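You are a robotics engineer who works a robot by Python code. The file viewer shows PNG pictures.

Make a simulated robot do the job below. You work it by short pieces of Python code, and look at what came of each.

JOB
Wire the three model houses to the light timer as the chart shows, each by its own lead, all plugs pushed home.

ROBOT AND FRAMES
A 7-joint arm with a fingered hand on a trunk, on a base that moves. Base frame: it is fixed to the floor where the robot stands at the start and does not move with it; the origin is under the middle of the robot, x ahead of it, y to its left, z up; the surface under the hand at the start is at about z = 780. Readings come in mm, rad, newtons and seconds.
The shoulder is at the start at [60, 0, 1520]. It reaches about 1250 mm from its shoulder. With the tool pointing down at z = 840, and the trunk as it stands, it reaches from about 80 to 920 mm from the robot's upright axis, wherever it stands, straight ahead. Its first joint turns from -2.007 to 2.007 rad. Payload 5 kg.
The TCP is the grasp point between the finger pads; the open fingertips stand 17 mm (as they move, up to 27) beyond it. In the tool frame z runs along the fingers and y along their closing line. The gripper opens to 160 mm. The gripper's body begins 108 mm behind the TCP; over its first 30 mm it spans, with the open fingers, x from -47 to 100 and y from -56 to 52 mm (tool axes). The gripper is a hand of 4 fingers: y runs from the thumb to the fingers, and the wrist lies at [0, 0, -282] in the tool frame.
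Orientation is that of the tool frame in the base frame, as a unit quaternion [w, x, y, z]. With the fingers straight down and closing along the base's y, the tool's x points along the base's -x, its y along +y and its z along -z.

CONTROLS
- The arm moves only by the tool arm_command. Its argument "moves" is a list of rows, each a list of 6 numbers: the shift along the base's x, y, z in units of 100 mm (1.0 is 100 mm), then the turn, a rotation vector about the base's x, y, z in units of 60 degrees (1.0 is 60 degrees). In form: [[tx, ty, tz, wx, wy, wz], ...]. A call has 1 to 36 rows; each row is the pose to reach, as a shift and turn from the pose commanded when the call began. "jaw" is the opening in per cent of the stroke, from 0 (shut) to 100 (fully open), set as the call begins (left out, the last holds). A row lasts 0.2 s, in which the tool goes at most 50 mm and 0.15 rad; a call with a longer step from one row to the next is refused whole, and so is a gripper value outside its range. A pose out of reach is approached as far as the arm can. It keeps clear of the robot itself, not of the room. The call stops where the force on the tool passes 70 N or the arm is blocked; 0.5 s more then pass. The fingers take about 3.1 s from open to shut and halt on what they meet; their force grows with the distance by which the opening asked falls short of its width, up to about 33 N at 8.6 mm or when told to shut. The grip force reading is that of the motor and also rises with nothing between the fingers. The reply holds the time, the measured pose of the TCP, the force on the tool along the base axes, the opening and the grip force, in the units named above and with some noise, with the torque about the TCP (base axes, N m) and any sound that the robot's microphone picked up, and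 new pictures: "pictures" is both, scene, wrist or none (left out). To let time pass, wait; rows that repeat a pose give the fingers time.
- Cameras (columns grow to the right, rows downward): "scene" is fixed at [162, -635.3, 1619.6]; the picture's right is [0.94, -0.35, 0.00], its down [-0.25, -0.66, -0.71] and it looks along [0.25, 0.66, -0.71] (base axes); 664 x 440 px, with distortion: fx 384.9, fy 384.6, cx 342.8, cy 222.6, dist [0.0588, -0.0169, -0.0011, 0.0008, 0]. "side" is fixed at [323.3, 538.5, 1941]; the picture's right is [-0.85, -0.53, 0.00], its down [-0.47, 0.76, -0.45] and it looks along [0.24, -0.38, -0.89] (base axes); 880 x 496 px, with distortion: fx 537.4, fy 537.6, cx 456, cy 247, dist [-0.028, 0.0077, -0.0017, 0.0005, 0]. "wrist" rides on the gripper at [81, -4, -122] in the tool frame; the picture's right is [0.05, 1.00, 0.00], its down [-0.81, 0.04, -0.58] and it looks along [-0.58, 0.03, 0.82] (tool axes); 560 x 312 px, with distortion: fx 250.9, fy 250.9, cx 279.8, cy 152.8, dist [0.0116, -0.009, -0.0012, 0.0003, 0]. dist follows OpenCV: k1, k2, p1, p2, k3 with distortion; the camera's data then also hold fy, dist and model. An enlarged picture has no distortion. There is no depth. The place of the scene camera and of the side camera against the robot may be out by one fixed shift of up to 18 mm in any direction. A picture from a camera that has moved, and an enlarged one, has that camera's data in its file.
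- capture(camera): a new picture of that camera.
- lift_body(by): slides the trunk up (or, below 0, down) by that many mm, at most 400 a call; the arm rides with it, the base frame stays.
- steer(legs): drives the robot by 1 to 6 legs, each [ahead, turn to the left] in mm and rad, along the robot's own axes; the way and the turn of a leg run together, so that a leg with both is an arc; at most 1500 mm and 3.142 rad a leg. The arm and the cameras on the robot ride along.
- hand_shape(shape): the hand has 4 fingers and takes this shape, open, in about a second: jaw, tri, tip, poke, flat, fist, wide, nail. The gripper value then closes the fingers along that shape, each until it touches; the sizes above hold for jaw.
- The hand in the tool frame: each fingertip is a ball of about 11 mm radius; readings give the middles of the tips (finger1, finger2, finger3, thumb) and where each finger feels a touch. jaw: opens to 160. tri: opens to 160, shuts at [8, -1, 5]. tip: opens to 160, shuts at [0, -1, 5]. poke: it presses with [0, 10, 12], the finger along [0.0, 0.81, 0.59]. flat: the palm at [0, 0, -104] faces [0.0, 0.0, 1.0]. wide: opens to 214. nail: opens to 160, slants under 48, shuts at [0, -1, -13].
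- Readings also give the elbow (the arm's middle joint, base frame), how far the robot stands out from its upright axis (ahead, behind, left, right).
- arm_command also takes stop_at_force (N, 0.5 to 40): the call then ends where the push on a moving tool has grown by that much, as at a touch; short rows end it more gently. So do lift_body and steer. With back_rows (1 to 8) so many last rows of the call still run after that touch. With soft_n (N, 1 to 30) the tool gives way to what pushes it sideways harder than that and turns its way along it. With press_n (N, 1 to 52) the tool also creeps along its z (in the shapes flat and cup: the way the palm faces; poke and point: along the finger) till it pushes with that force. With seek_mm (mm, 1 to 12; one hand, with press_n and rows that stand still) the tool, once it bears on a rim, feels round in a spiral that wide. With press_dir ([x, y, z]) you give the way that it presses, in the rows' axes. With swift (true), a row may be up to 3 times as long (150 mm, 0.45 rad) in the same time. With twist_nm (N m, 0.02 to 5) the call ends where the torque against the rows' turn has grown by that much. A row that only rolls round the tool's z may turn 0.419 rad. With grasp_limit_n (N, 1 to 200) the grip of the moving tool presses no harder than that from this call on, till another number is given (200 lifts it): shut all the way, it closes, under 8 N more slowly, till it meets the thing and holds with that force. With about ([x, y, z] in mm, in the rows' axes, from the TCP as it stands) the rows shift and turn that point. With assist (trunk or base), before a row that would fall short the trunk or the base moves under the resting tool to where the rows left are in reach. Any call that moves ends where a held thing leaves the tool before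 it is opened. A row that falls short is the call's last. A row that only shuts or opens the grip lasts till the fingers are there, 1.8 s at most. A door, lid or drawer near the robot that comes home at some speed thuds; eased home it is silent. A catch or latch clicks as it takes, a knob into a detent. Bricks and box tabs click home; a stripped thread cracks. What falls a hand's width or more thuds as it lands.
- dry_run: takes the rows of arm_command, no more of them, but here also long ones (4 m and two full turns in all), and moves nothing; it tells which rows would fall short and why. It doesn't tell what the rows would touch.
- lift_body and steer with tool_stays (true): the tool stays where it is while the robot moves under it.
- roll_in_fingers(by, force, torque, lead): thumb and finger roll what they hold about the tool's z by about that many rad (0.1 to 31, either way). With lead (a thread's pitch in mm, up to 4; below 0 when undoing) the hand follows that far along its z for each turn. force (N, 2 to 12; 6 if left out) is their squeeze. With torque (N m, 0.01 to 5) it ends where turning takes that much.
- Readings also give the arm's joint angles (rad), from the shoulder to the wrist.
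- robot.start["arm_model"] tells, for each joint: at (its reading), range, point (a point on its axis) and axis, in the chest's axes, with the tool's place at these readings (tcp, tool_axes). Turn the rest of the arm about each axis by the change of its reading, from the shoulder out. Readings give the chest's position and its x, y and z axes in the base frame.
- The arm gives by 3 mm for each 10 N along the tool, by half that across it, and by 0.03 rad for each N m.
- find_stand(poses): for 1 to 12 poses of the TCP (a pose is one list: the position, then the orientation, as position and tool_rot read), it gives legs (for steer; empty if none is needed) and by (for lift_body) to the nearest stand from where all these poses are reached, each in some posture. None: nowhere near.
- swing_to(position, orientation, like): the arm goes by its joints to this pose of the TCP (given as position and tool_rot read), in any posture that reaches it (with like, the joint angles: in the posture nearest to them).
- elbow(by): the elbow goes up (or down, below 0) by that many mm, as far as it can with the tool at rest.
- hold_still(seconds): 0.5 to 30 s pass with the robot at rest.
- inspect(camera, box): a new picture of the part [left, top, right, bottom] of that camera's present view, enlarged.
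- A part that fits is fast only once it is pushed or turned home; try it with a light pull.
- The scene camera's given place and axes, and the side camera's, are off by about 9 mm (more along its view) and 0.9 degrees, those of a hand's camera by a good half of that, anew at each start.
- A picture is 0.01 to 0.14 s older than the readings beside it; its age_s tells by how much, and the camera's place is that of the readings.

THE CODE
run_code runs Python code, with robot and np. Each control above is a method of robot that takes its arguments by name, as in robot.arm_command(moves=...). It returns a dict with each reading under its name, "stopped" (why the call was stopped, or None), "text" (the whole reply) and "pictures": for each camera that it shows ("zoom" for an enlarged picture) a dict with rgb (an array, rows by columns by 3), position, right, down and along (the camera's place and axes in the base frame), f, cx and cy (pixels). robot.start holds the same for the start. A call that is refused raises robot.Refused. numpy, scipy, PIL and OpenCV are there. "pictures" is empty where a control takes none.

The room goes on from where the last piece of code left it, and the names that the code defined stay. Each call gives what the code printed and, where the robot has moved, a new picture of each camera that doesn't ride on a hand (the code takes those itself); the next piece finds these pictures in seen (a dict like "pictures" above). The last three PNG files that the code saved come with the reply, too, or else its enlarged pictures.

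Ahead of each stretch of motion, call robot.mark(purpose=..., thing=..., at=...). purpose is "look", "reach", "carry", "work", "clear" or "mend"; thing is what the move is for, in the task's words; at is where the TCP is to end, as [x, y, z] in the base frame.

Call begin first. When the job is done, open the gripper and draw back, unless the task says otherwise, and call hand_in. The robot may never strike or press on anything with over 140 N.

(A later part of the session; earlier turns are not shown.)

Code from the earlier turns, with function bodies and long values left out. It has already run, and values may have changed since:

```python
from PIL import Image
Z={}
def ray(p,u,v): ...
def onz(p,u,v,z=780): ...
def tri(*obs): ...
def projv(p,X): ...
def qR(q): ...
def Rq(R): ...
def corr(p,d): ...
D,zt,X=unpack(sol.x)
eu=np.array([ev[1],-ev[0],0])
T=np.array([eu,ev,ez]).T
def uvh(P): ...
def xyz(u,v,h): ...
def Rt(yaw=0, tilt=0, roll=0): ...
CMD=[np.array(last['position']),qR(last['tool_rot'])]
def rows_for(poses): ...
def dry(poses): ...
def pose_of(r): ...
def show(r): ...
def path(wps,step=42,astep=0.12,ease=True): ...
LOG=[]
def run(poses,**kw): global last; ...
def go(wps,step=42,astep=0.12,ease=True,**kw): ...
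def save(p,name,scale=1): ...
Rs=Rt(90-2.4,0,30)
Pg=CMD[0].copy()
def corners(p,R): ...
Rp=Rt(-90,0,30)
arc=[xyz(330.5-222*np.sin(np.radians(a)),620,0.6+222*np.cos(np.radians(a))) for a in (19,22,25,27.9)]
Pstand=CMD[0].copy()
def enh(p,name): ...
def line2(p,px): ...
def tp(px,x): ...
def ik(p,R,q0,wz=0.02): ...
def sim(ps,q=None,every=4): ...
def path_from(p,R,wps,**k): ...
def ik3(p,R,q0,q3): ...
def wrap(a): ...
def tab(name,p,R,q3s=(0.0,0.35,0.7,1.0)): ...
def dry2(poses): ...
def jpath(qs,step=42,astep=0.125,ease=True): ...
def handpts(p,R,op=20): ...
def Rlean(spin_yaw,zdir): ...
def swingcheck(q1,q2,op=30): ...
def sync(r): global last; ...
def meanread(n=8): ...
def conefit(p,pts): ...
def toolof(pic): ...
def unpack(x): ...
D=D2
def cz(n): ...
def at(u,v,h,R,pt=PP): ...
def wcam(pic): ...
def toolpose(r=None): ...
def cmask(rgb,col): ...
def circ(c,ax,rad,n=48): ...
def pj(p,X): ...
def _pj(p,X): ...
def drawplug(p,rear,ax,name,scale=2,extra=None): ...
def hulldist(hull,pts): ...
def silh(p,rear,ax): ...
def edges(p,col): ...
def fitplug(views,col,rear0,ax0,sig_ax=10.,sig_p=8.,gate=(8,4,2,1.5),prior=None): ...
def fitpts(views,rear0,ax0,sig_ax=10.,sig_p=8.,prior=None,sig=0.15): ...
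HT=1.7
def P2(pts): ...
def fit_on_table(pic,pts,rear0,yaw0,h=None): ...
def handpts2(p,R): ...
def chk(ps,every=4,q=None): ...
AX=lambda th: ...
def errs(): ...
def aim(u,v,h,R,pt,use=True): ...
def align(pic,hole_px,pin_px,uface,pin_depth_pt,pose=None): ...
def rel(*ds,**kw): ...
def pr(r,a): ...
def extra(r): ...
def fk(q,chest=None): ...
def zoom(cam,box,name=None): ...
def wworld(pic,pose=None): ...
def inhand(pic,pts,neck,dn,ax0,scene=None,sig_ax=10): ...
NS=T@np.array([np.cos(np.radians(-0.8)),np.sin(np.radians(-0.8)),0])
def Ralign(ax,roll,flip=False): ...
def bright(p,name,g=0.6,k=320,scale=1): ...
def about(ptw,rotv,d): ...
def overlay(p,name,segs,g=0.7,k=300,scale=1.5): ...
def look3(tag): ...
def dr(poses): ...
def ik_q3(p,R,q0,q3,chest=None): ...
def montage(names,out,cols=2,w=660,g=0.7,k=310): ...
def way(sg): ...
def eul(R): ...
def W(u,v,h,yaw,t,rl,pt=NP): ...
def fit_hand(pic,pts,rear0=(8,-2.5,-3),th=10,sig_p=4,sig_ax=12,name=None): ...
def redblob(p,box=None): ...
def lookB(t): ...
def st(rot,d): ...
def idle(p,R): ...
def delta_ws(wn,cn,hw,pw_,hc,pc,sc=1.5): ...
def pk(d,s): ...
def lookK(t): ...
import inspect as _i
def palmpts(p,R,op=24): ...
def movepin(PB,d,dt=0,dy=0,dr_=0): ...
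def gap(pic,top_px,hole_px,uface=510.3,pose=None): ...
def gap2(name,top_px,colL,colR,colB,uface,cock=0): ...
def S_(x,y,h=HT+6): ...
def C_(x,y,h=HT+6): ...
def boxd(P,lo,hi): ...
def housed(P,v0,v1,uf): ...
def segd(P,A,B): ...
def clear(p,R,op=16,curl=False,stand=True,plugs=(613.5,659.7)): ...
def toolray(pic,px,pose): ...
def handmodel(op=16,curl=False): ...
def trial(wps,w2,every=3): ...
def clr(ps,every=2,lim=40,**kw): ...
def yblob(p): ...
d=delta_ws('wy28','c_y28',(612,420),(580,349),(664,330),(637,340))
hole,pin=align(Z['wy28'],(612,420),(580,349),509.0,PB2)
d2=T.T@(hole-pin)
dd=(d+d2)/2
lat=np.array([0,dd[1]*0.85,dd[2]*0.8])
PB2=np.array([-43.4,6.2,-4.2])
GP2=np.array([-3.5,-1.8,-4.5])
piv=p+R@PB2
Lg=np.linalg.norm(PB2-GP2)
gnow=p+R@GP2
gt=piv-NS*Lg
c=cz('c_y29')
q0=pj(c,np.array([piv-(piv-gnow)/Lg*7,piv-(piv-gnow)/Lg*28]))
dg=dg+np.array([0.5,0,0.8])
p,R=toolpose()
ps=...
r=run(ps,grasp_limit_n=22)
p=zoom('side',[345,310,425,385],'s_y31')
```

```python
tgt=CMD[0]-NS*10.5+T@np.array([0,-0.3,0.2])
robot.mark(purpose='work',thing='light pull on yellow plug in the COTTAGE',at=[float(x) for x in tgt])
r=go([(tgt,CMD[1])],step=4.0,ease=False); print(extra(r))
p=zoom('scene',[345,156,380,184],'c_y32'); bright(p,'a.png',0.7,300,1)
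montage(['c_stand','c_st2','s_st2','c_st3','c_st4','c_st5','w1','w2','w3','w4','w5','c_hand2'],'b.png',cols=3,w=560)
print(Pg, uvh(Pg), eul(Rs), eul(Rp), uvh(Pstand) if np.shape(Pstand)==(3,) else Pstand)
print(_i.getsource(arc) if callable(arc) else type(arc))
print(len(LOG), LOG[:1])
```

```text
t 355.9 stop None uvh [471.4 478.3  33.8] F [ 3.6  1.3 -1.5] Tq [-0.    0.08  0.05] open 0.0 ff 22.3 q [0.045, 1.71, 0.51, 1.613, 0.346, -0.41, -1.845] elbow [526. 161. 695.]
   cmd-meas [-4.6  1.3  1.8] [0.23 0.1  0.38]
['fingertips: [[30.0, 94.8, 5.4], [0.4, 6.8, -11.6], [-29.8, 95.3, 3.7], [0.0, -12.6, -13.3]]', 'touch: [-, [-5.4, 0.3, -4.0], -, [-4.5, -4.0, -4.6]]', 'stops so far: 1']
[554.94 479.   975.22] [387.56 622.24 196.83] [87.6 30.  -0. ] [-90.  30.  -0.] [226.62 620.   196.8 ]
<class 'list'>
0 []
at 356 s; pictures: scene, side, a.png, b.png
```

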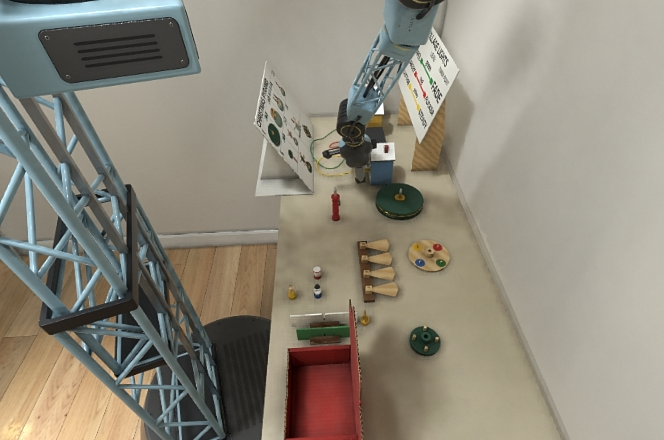

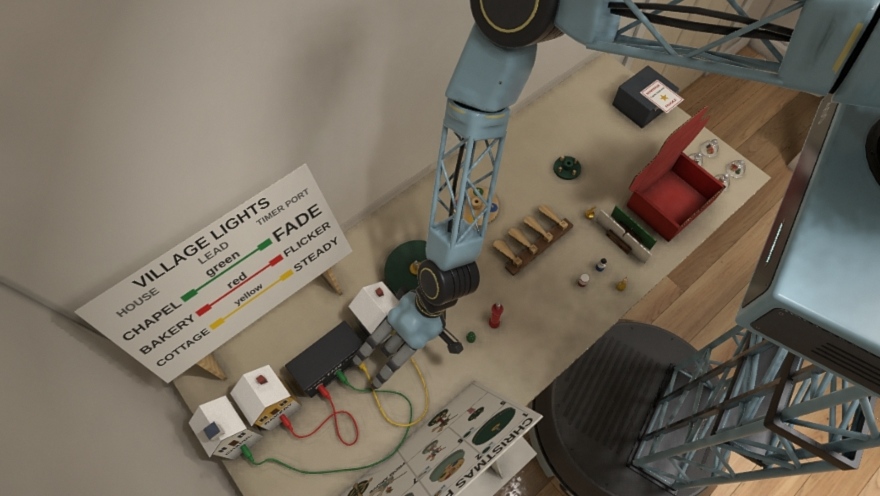

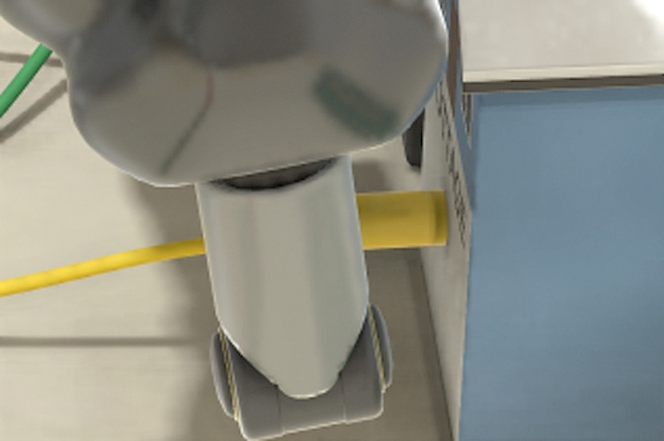

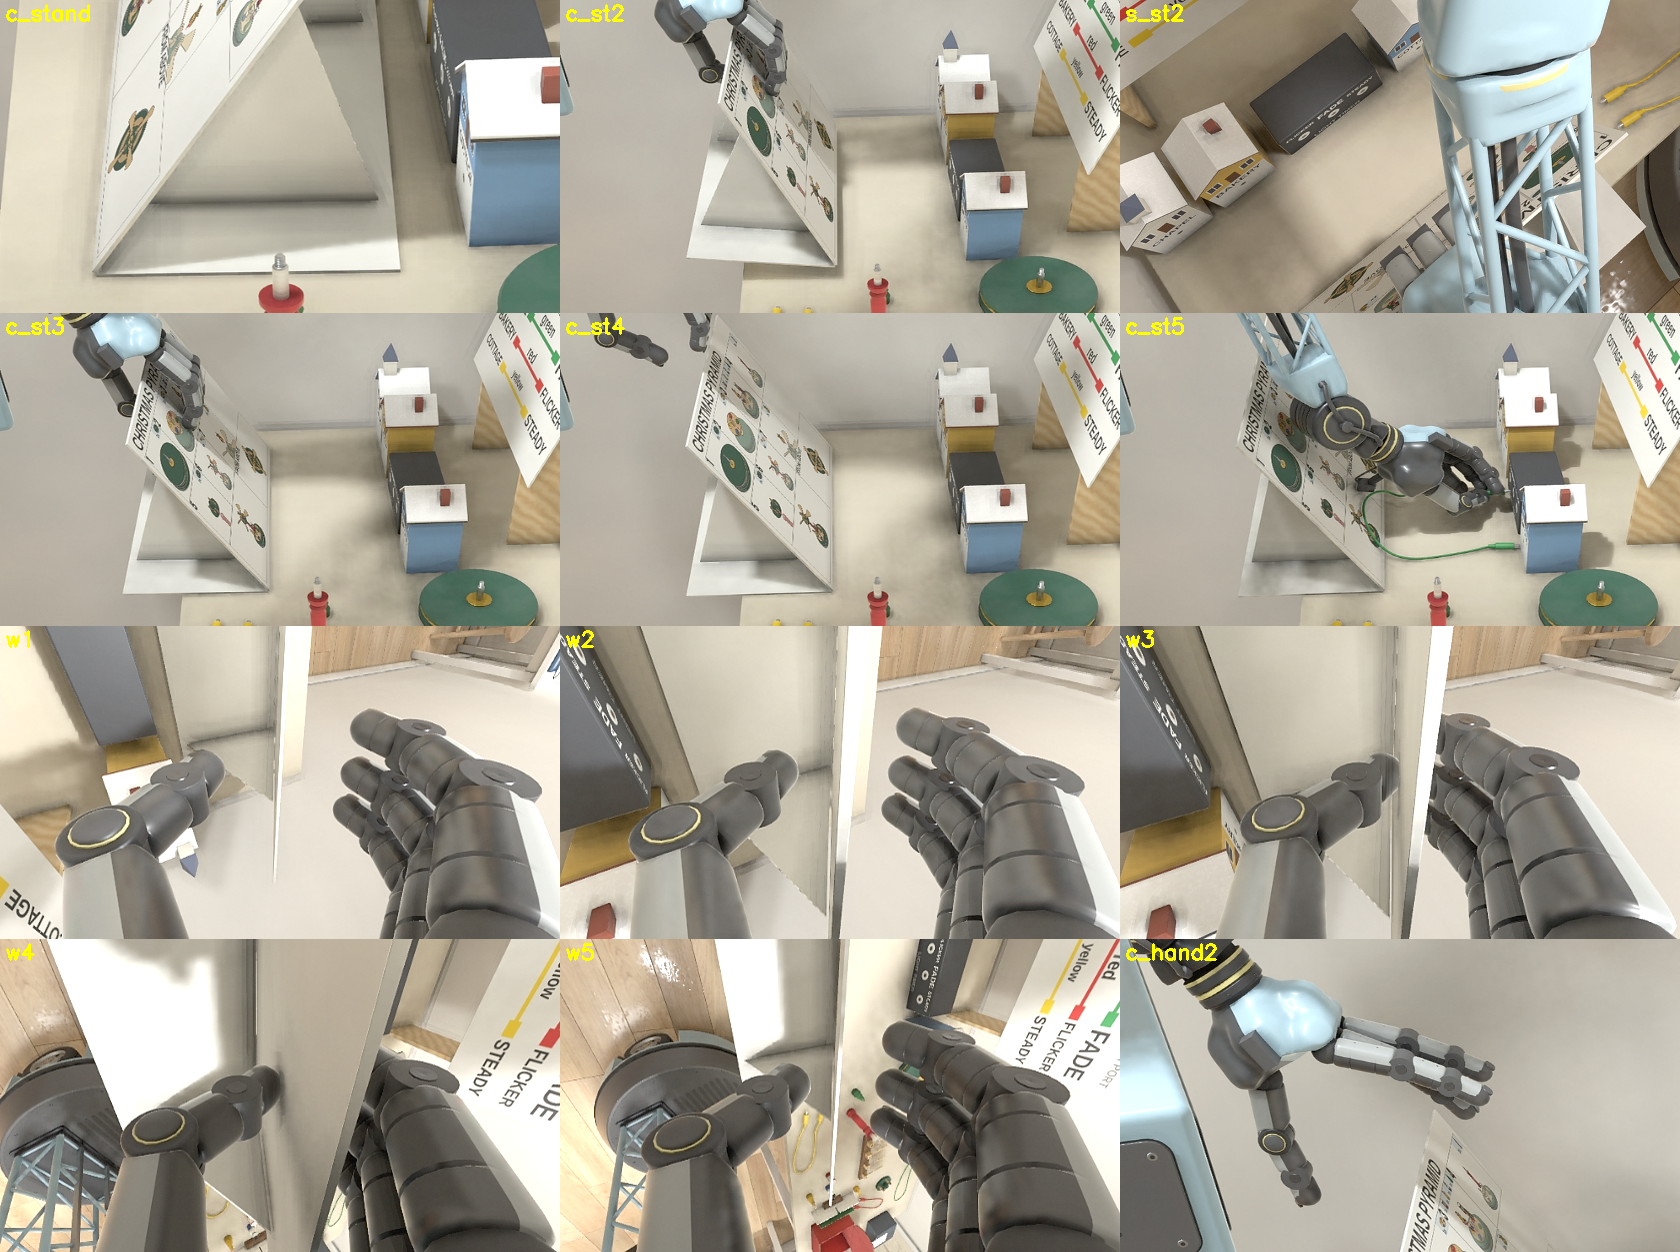

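```python
st=robot.start['pictures']
for k_,n_ in (('scene','a.png'),('side','b.png')):
    im=Image.fromarray(st[k_]['rgb']); box=(270,40,470,220) if k_=='scene' else (150,220,520,496)
    im=im.crop(box); im.resize((im.width*4,im.height*4) if k_=='scene' else (im.width*3,im.height*3),Image.LANCZOS).save(n_)
p=zoom('scene',[235,50,345,205],'c_s40'); bright(p,'c.png',0.7,290,2)
```

```text
at 356 s; pictures: a.png, b.png, c.png
```

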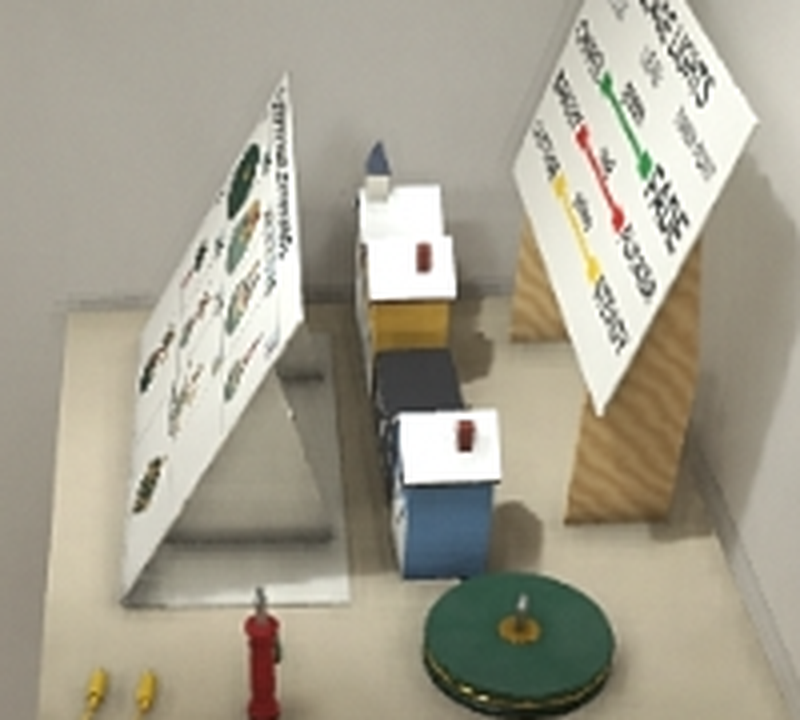

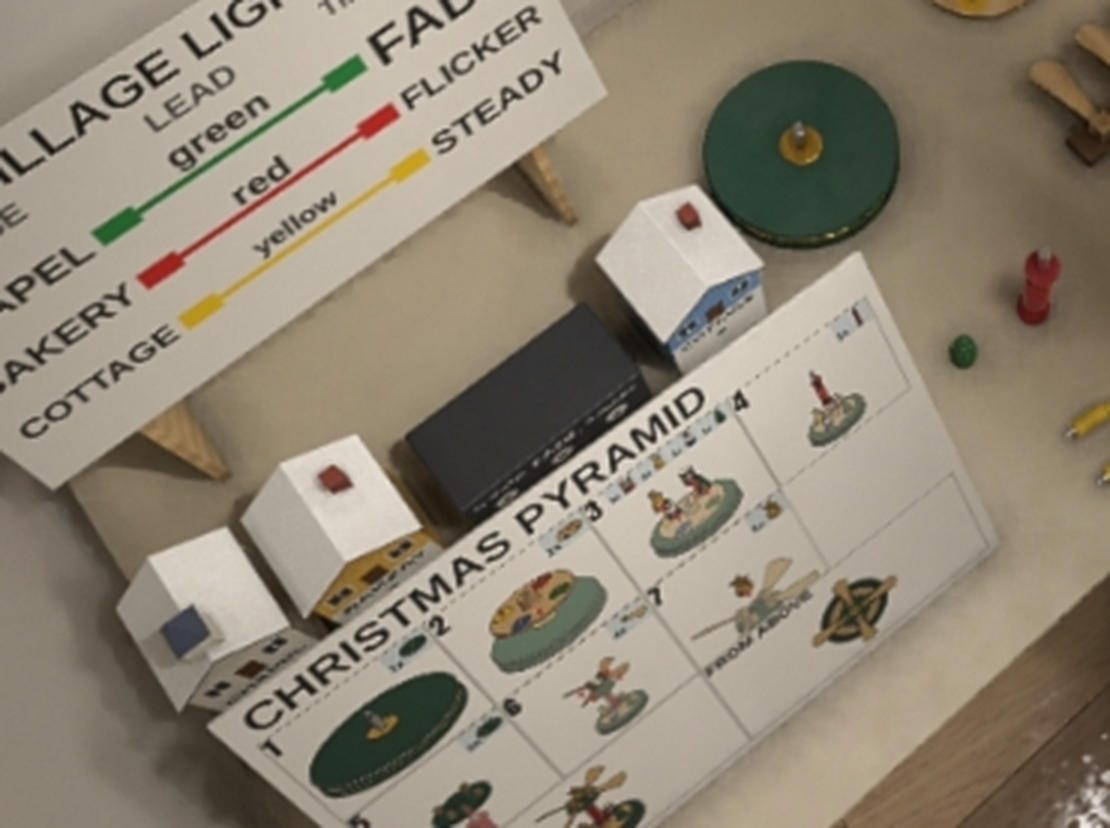

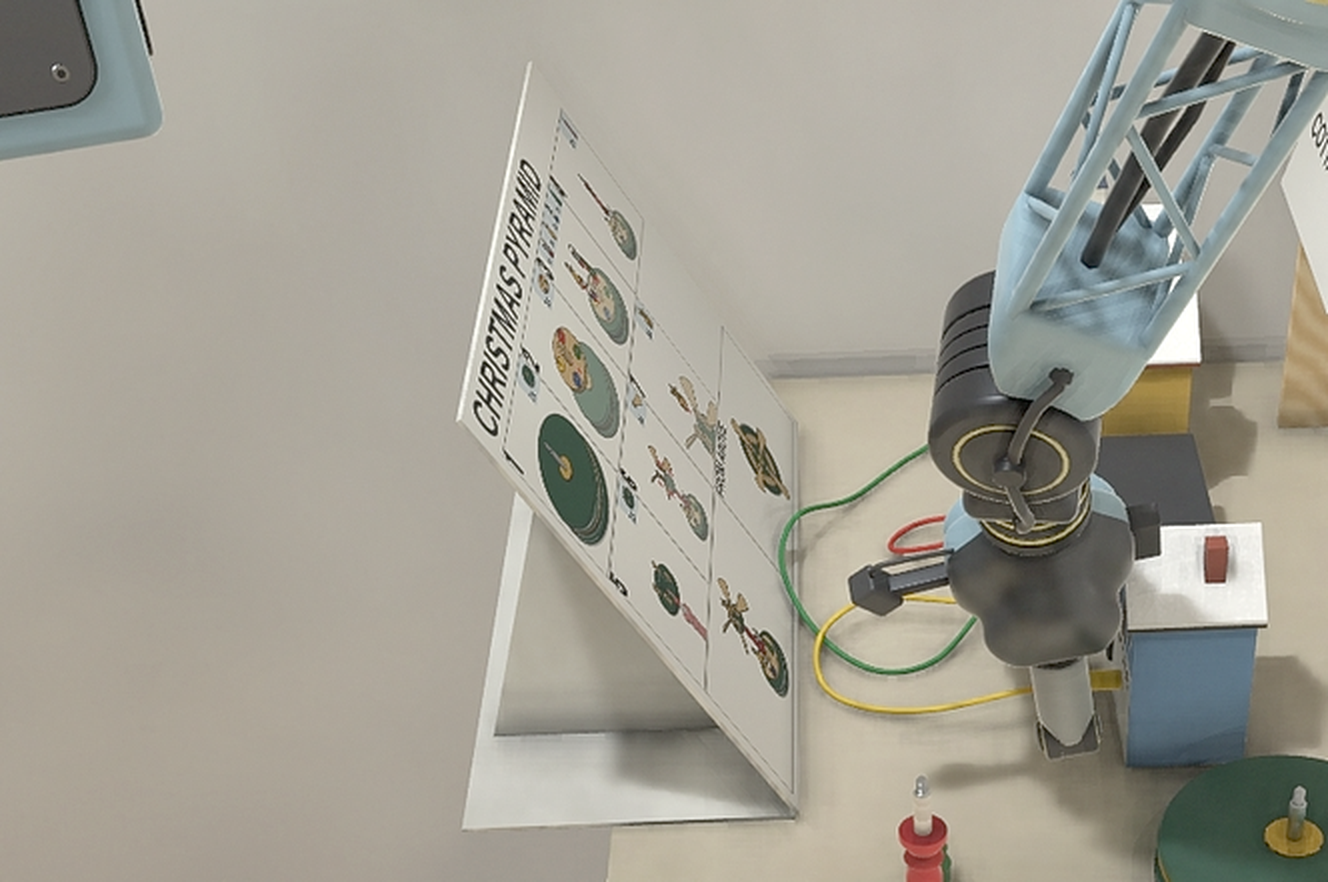

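```python
zoom('side',[440,365,580,496],'s_s40'); bright(Z['s_s40'],'a.png',0.7,290,1.3)
sc0=corr(st['scene'],D['c']); sd0=corr(st['side'],D['s']); c40=cz('c_s40')
f4=lambda x,y:(270+(x+0.5)/4-0.5,40+(y+0.5)/4-0.5); f3=lambda x,y:(150+(x+0.5)/3-0.5,220+(y+0.5)/3-0.5)
for nm,a,b in (('near top',(303,320),(861,252)),('far top',(287,72),(208,727)),('near foot',(122,604),(997,547))):
    X,res=tri((sc0,*f4(*a)),(sd0,*f3(*b))); print('start',nm,uvh(X).round(1),np.round(res,1))
for nm,a in (('near foot',(122,604)),('near rear',(349,602)),('far foot',(140,337)),('far rear',(333,330))): print('start',nm,uvh(onz(sc0,*f4(*a),zt+HT+1)).round(1))
for nm,a in (('near foot',(797,818)),('near rear',(463,830)),('far foot',(798,420)),('strut foot',(495,735))): print('now',nm,uvh(onz(c40,*P2(a),zt+HT+1)).round(1))
```

```text
start near top [422.3 411.3 268.2] [0.1 0.1]
start far top [442.1 836.6 262.5] [2.4 2.4]
start near foot [270.9 423.5   3. ] [0.1 0.1]
start near foot [271.  423.9   2.7]
start near rear [460.  411.3   2.7]
start far foot [287.2 835.6   2.7]
start far rear [484.  832.5   2.7]
now near foot [314.5 403.    2.7]
now near rear [123.5 408.    2.7]
now far foot [322.6 827.7   2.7]
now strut foot [135.2 492.4   2.7]
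at 356 s; pictures: a.png
```

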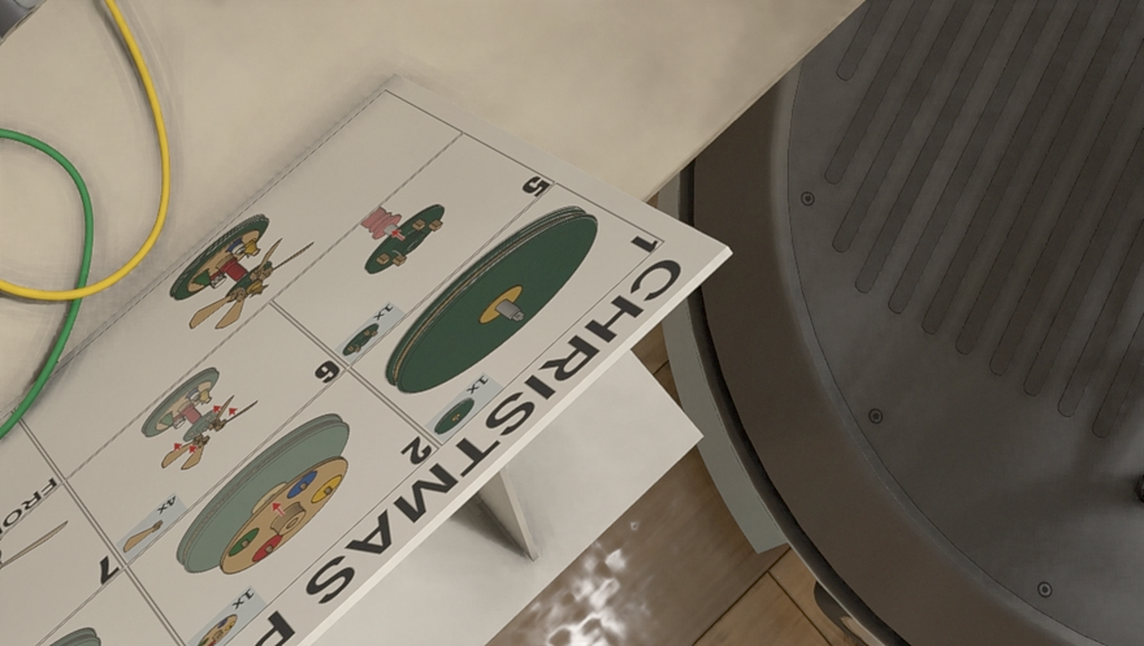

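```python
s40=cz('s_s40')
X,res=tri((c40,*P2((462,421))),(s40,728/1.3,247/1.3)); print('now near top',uvh(X).round(1),np.round(res,1))
X,res=tri((c40,*P2((797,818))),(s40,395/1.3,75/1.3)); print('now near foot',uvh(X).round(1),np.round(res,1))
X,res=tri((c40,*P2((463,830))),(s40,704/1.3,437/1.3)); print('now near rear',uvh(X).round(1),np.round(res,1))
yawS=-91.3
Rp2=Rt(yawS,0,30); Pp=xyz(212.5,617.5,196.8); Ppre=Pp-Rp2[:,2]*135
p0=CMD[0]+NS*4.0-T@np.array([0,0.5,0.8]); R0=CMD[1]
wps=[(p0-R0[:,2]*22-eu*10,R0),W(440,480,130,-5,8,20,pt=np.zeros(3)),W(375,540,265,-35,4,22,pt=np.zeros(3)),W(265,598,345,-68,1,27,pt=np.zeros(3)),(Ppre+T@np.array([28,-4,22.]),Rt(-87,0,29.5)),(Ppre,Rp2)]
CM_=[CMD[0].copy(),CMD[1].copy()]; CMD[0]=p0
psA=[(p0,R0)]+path(wps,step=38,astep=0.12); CMD[:]=CM_
print(len(psA)); q=chk(psA,every=3); clr(psA,every=1,lim=30,plugs=(477,567.5,613.5)); print(dr(psA+[(Pp,Rp2)]).split('\n')[0])
def frm(start,wps,**kw):
    CM_=[CMD[0].copy(),CMD[1].copy()]; CMD[:]=list(start); ps=path(wps,**kw); CMD[:]=CM_; return ps
psB=frm(psA[-1],[(Pp,Rp2)],step=30); q=chk(psB,every=3,q=q)
Z0=np.zeros(3)
wC=[W(222,618,225,yawS,0,30,pt=Z0),W(240,620,255,-88,0,30,pt=Z0),W(236,620,268,-66,0,30,pt=Z0),W(225,620,270,0,0,30,pt=Z0),W(250,621,270,66,0,30,pt=Z0),W(300,622,258,88,0,30,pt=Z0),W(326,623,228,89.5,0,30,pt=Z0)]
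psC=frm((Pp,Rp2),wC,step=25,astep=0.105); print(len(psC)); q=chk(psC,every=3,q=q)
Pf=(xyz(360,623,198),Rt(89.5,0,30)); q=chk(frm(psC[-1],[Pf,(Pf[0]-Pf[1][:,2]*140,Pf[1])],step=25),every=3,q=q)
```

```text
now near top [167.2 405.6 268.3] [1.1 1.1]
now near foot [315.2 405.6   0.6] [0.8 0.8]
now near rear [122.2 408.3   2.3] [1.2 1.2]
18
0 [471. 479.  35.] [ 0.05  1.7   0.51  1.62  0.34 -0.4  -1.85] 0.0 u 355.0 509.0 elb [528. 159. 695.]
3 [443. 478. 121.] [ 0.04  1.56  0.57  1.85  0.5  -0.57 -1.76] 0.0 u 320.0 490.0 elb [536. 168. 768.]
6 [404. 514. 220.] [ 0.03  1.46  0.73  2.01  0.72 -0.81 -1.53] 0.0 u 272.0 485.0 elb [531. 182. 819.]
9 [348. 558. 296.] [-0.06  1.44  0.91  2.07  0.89 -1.08 -1.22] 0.0 u 203.0 454.0 elb [513. 226. 837.]
12 [276. 594. 344.] [-0.22  1.47  1.04  2.05  1.03 -1.36 -0.85] 0.0 u 103.0 390.0 elb [472. 300. 829.]
15 [177. 614. 337.] [-0.45  1.57  1.11  1.91  1.17 -1.59 -0.46] 0.0 u -16.0 284.0 elb [397. 388. 781.]
17 [145. 619. 314.] [-0.53  1.62  1.11  1.84  1.19 -1.63 -0.37] 0.0 u -51.0 249.0 elb [366. 411. 754.]
0 [471. 479.  35.] {'table': 18.0, 'timer': 21.0, 'cottage': 7.0, 'plug477': 7.0}
1 [461. 472.  49.] {'cottage': 22.0, 'plug477': 20.0}
every row is in reach
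0 [152. 619. 301.] [-0.52  1.63  1.1   1.83  1.18 -1.62 -0.37] 0.0 u -44.0 257.0 elb [369. 409. 748.]
3 [196. 618. 225.] [-0.49  1.7   1.01  1.74  1.08 -1.52 -0.42] 0.0 u 0.0 301.0 elb [379. 393. 709.]
5 [212. 618. 197.] [-0.48  1.73  0.97  1.7   1.05 -1.48 -0.43] 0.0 u 17.0 317.0 elb [381. 388. 695.]
35
0 [216. 618. 209.] [-0.47  1.71  0.98  1.72  1.06 -1.49 -0.44] 0.0 u 20.0 320.0 elb [386. 386. 703.]
3 [240. 620. 260.] [-0.4   1.61  0.99  1.83  1.04 -1.46 -0.55] 0.0 u 45.0 347.0 elb [414. 369. 752.]
6 [236. 620. 268.] [-0.37  1.55  0.93  1.94  0.91 -1.34 -0.72] 0.0 u 53.0 347.0 elb [427. 358. 781.]
9 [232. 620. 269.] [-0.34  1.5   0.86  2.02  0.77 -1.19 -0.9 ] 0.0 u 74.0 336.0 elb [440. 343. 805.]
12 [228. 620. 270.] [-0.3   1.45  0.8   2.07  0.64 -1.   -1.08] 0.0 u 97.0 315.0 elb [452. 326. 830.]
15 [226. 620. 270.] [-0.27  1.39  0.74  2.08  0.52 -0.78 -1.26] 0.0 u 110.0 286.0 elb [461. 312. 856.]
18 [225. 620. 270.] [-0.26  1.33  0.67  2.05  0.41 -0.52 -1.44] 0.0 u 131.0 298.0 elb [462. 304. 882.]
21 [229. 620. 270.] [-0.27  1.29  0.6   1.98  0.3  -0.25 -1.59] 0.0 u 147.0 344.0 elb [456. 305. 903.]
24 [236. 620. 270.] [-0.3   1.27  0.55  1.88  0.17  0.03 -1.72] 0.0 u 135.0 387.0 elb [448. 312. 912.]
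27 [246. 621. 270.] [-0.32  1.27  0.52  1.76  0.04  0.29 -1.85] 0.0 u 136.0 425.0 elb [442. 322. 909.]
30 [276. 621. 266.] [-0.34  1.31  0.51  1.59 -0.08  0.56 -2.01] 0.0 u 166.0 469.0 elb [439. 331. 889.]
33 [321. 623. 235.] [-0.35  1.4   0.5   1.39 -0.16  0.75 -2.15] 0.0 u 217.0 517.0 elb [443. 337. 844.]
34 [326. 623. 228.] [-0.35  1.42  0.5   1.37 -0.16  0.76 -2.16] 0.0 u 222.0 522.0 elb [443. 337. 836.]
0 [333. 623. 219.] [-0.35  1.44  0.5   1.34 -0.17  0.77 -2.17] 0.0 u 230.0 529.0 elb [444. 337. 827.]
3 [390. 623. 211.] [-0.32  1.49  0.49  1.21 -0.17  0.87 -2.23] 0.0 u 287.0 586.0 elb [454. 326. 802.]
6 [420. 623. 272.] [-0.28  1.4   0.5   1.23 -0.17  0.94 -2.23] 0.0 u 317.0 616.0 elb [462. 312. 846.]
9 [430. 622. 319.] [-0.27  1.33  0.52  1.27 -0.16  0.98 -2.22] 0.0 u 326.0 626.0 elb [463. 302. 881.]
at 356 s; pictures: scene, side
```

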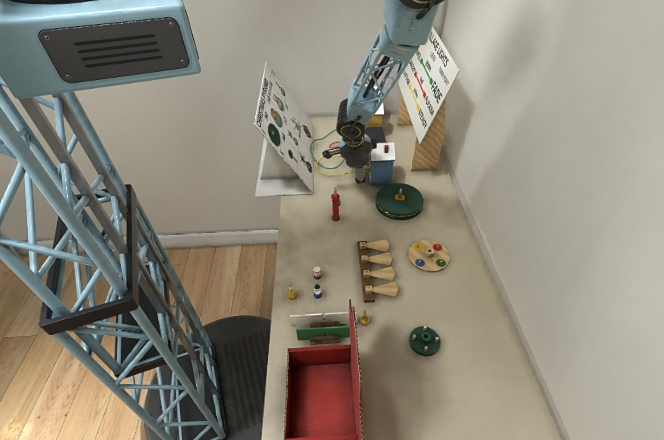

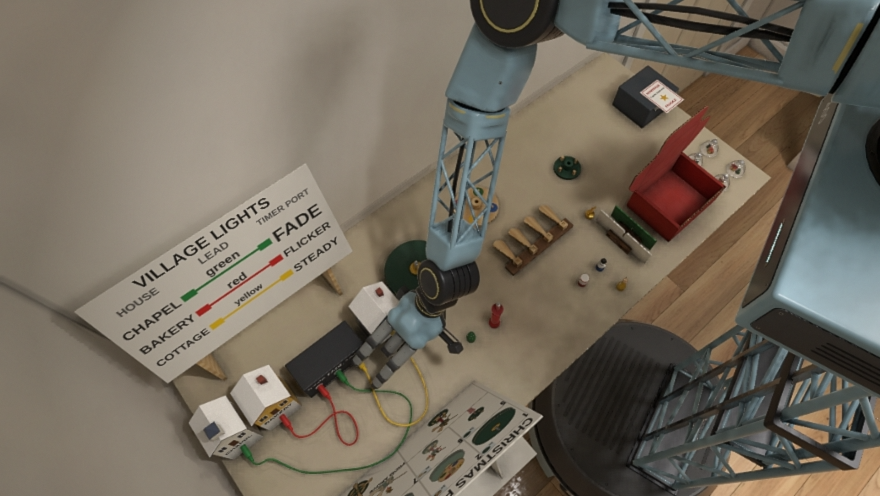

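```python
robot.mark(purpose='clear',thing='yellow plug in the COTTAGE',at=[float(x) for x in wps[0][0]])
r=run(psA[:1],jaw=11,grasp_limit_n=200); print(extra(r))
robot.mark(purpose='reach',thing='instruction stand, to put it back',at=[float(x) for x in Ppre])
r=run(psA[1:],jaw=60); print(extra(r))
r=robot.hand_shape(shape='jaw'); last=r; show(r); print(extra(r))
p=zoom('wrist',[0,0,560,312],'ws1'); bright(p,'a.png',0.8,280,2)
p=zoom('side',[215,300,450,485],'s_done'); bright(p,'b.png',0.7,300,1.3)
p=zoom('scene',[295,100,395,200],'c_done'); bright(p,'c.png',0.7,300,1.5)
```

```text
t 356.5 stop None uvh [471.3 478.3  33.7] F [0.1 0.6 0.2] Tq [ 0.   -0.01  0.  ] open 6.9 ff 0.1 q [0.047, 1.71, 0.508, 1.609, 0.344, -0.403, -1.845] elbow [526. 161. 695.]
   cmd-meas [-0.5  0.8  1.1] [0.24 0.12 0.27]
['fingertips: [[29.6, 118.2, -8.3], [-0.4, 12.9, -12.1], [-30.8, 113.2, -5.8], [0.4, -15.6, -14.9]]', 'stops so far: 1']
t 360.4 stop None uvh [145.6 619.6 313.7] F [-0.7 -0.6 -0.3] Tq [0.01 0.01 0.03] open 95.0 ff 0.1 q [-0.522, 1.637, 1.124, 1.826, 1.185, -1.644, -0.375] elbow [364. 409. 751.]
   cmd-meas [-0.6 -0.6  0. ] [ 0.36 -0.23  0.4 ]
['fingertips: [[29.5, 125.3, -14.4], [0.3, 58.8, 5.2], [-30.4, 123.4, -13.3], [0.3, -60.9, 3.9]]', 'stops so far: 1']
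t 361.3 stop None uvh [145.7 619.5 314. ] F [-0.8  0.5  0. ] Tq [ 0.   -0.04  0.01] open 157.7 ff 0.1 q [-0.52, 1.637, 1.124, 1.829, 1.183, -1.642, -0.377] elbow [369. 411. 751.]
['fingertips: [[30.1, 91.9, 6.3], [0.3, 88.1, 6.7], [-29.8, 90.9, 5.8], [-0.3, -88.7, 5.2]]', 'stops so far: 1']
at 361 s; pictures: scene, side, a.png, b.png, c.png
```

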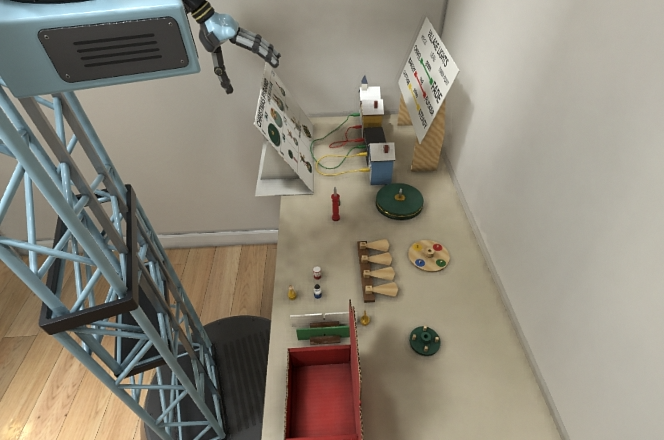

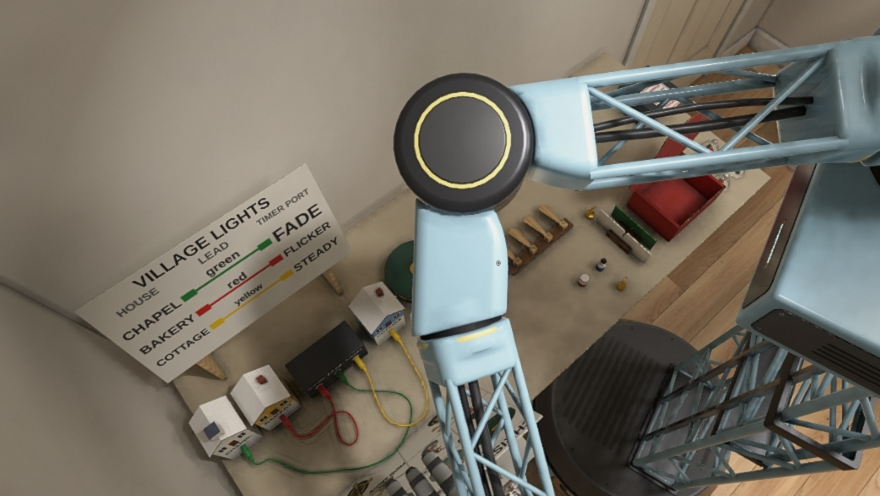

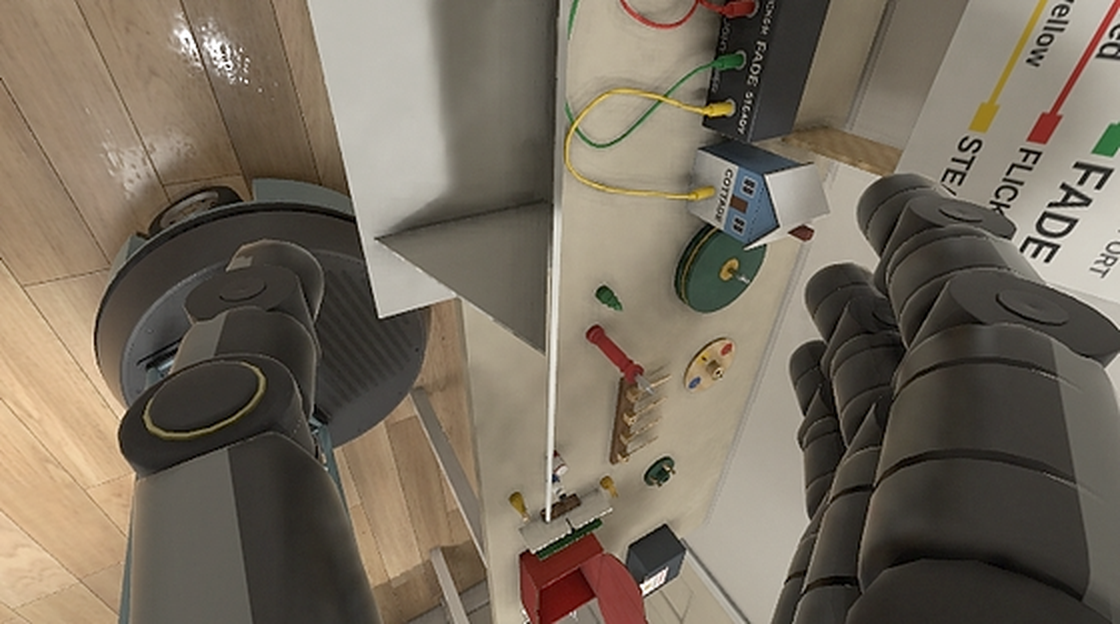

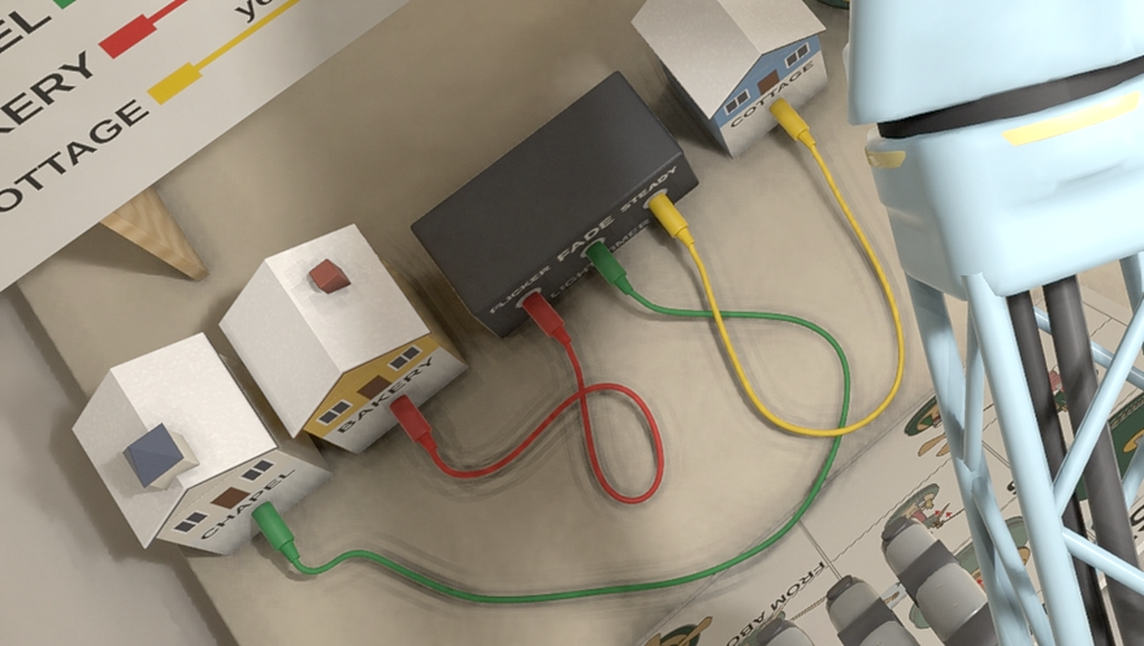

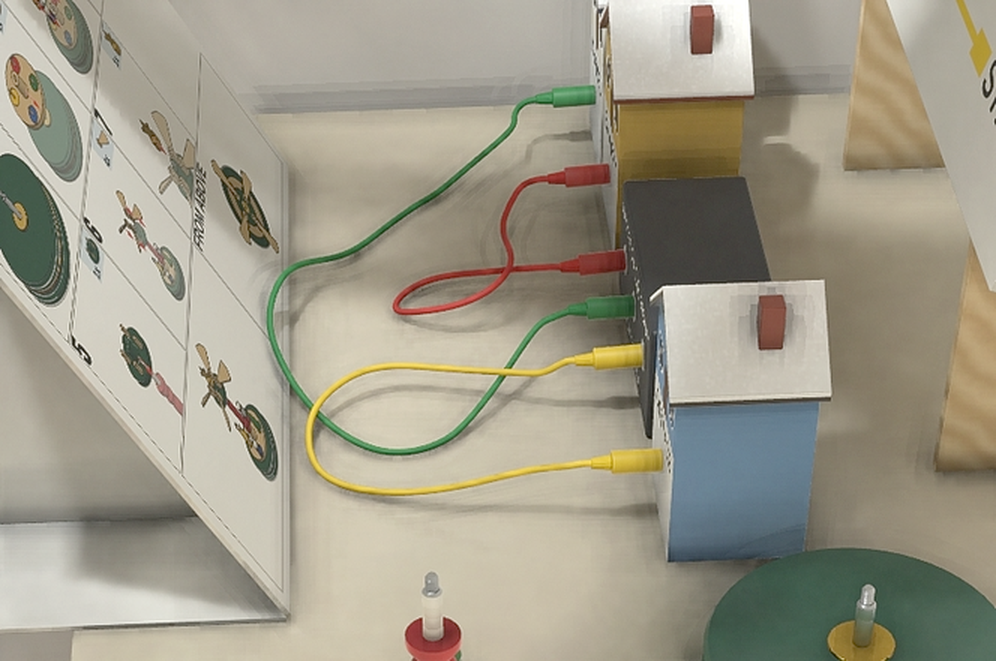

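```python
w=wcam(Z['ws1'])
for px in ((562,5),(556,250),(548,520)):
    o,d=ray(w,*P2(px)); print((o+d*(53-o[2])/d[2]).round(1))
p,R=toolpose()
print('near top in tool',(R.T@(xyz(167.2,405.6,268.3)-p)).round(1),'far top',(R.T@(xyz(175.5,830,266)-p)).round(1),'foot',(R.T@(xyz(319,617,2.7)-p)).round(1))
cd=cz('c_done'); sd=cz('s_done')
def curve3(cp,sp):
    from scipy.interpolate import splprep,splev
    tck,_=splprep(np.array(sp,float).T/1.3,s=0,k=2); S=np.array(splev(np.linspace(0,1,300),tck)).T; out=[]
    for a in cp:
        best=min(((tri((cd,a[0]/1.5,a[1]/1.5),(sd,*s_))) for s_ in S[::3]),key=lambda t:t[1][0]); out.append(uvh(best[0]).round(0).tolist())
    return out
print('red bakery',curve3([(540,180),(512,200),(505,240),(510,270),(490,297),(430,313)],[(432,447),(455,474),(500,466),(560,410),(600,385),(645,405),(661,460)]))
print('red flicker',curve3([(550,268),(500,269),(450,274),(400,300)],[(568,342),(582,385),(590,450),(615,495),(645,497)]))
print('yellow cot',curve3([(585,464),(520,473),(450,488),(380,492),(315,460)],[(812,145),(850,220),(890,295),(901,360),(880,410)]))
print('yellow st',curve3([(570,362),(540,372),(480,371),(400,366),(330,390)],[(692,245),(708,295),(728,360),(770,420),(830,435)]))
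print('green fade',curve3([(560,313),(530,335),(490,395),(440,445)],[(632,292),(670,311),(740,316),(810,325),(845,365)]))
```

```text
[72.2 -5.  53. ]
[-12.1  -3.4  53. ]
[-202.2   -0.8   53. ]
near top in tool [-213.1    0.3   54.3] far top [211.4  -2.3  53.5] foot [  3.2  -4.2 356.7]
red bakery [[471.0, 756.0, 26.0], [454.0, 748.0, 19.0], [444.0, 667.0, 44.0], [446.0, 663.0, 27.0], [434.0, 651.0, 18.0], [400.0, 652.0, 9.0]]
red flicker [[469.0, 662.0, 28.0], [441.0, 674.0, 21.0], [414.0, 690.0, 8.0], [384.0, 682.0, -2.0]]
yellow cot [[470.0, 477.0, 33.0], [437.0, 484.0, 24.0], [401.0, 489.0, 12.0], [365.0, 500.0, 4.0], [332.0, 533.0, 2.0]]
yellow st [[471.0, 570.0, 30.0], [455.0, 577.0, 19.0], [424.0, 589.0, 13.0], [380.0, 598.0, 12.0], [341.0, 580.0, 11.0]]
green fade [[469.0, 612.0, 32.0], [452.0, 603.0, 25.0], [428.0, 574.0, 8.0], [399.0, 544.0, -2.0]]
at 361 s; pictures: none, as the robot has not moved
```

```python
Rp2=CMD[1]; Pp=CMD[0]+Rp2[:,2]*133-Rp2[:,1]*2.3
ps=path([(Pp,Rp2)],step=12); print(len(ps),uvh(Pp).round(1),dr(ps).split('\n')[0])
robot.mark(purpose='reach',thing='instruction stand, to put it back',at=[float(x) for x in Pp])
r=run(ps,jaw=16); print(extra(r))
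p=zoom('wrist',[180,70,380,230],'ws2'); bright(p,'a.png',0.8,280,2)
p=zoom('scene',[225,40,345,205],'c_s41'); bright(p,'b.png',0.7,290,1.5)
```

```text
13 [209.5 617.6 197.4] every row is in reach
t 364.4 stop None uvh [212.3 617.9 195.7] F [0.  0.  0.1] Tq [-0.03  0.02 -0.04] open 24.2 ff 0.0 q [-0.471, 1.752, 0.99, 1.682, 1.037, -1.492, -0.449] elbow [380. 382. 689.]
   cmd-meas [-2.8 -0.3  1.7] [ 0.15 -0.28  0.18]
['fingertips: [[30.0, 19.2, 4.9], [0.3, 18.7, 4.6], [-30.0, 17.9, 4.3], [0.0, -21.0, 2.3]]', 'stops so far: 1']
at 364 s; pictures: scene, side, a.png, b.png
```

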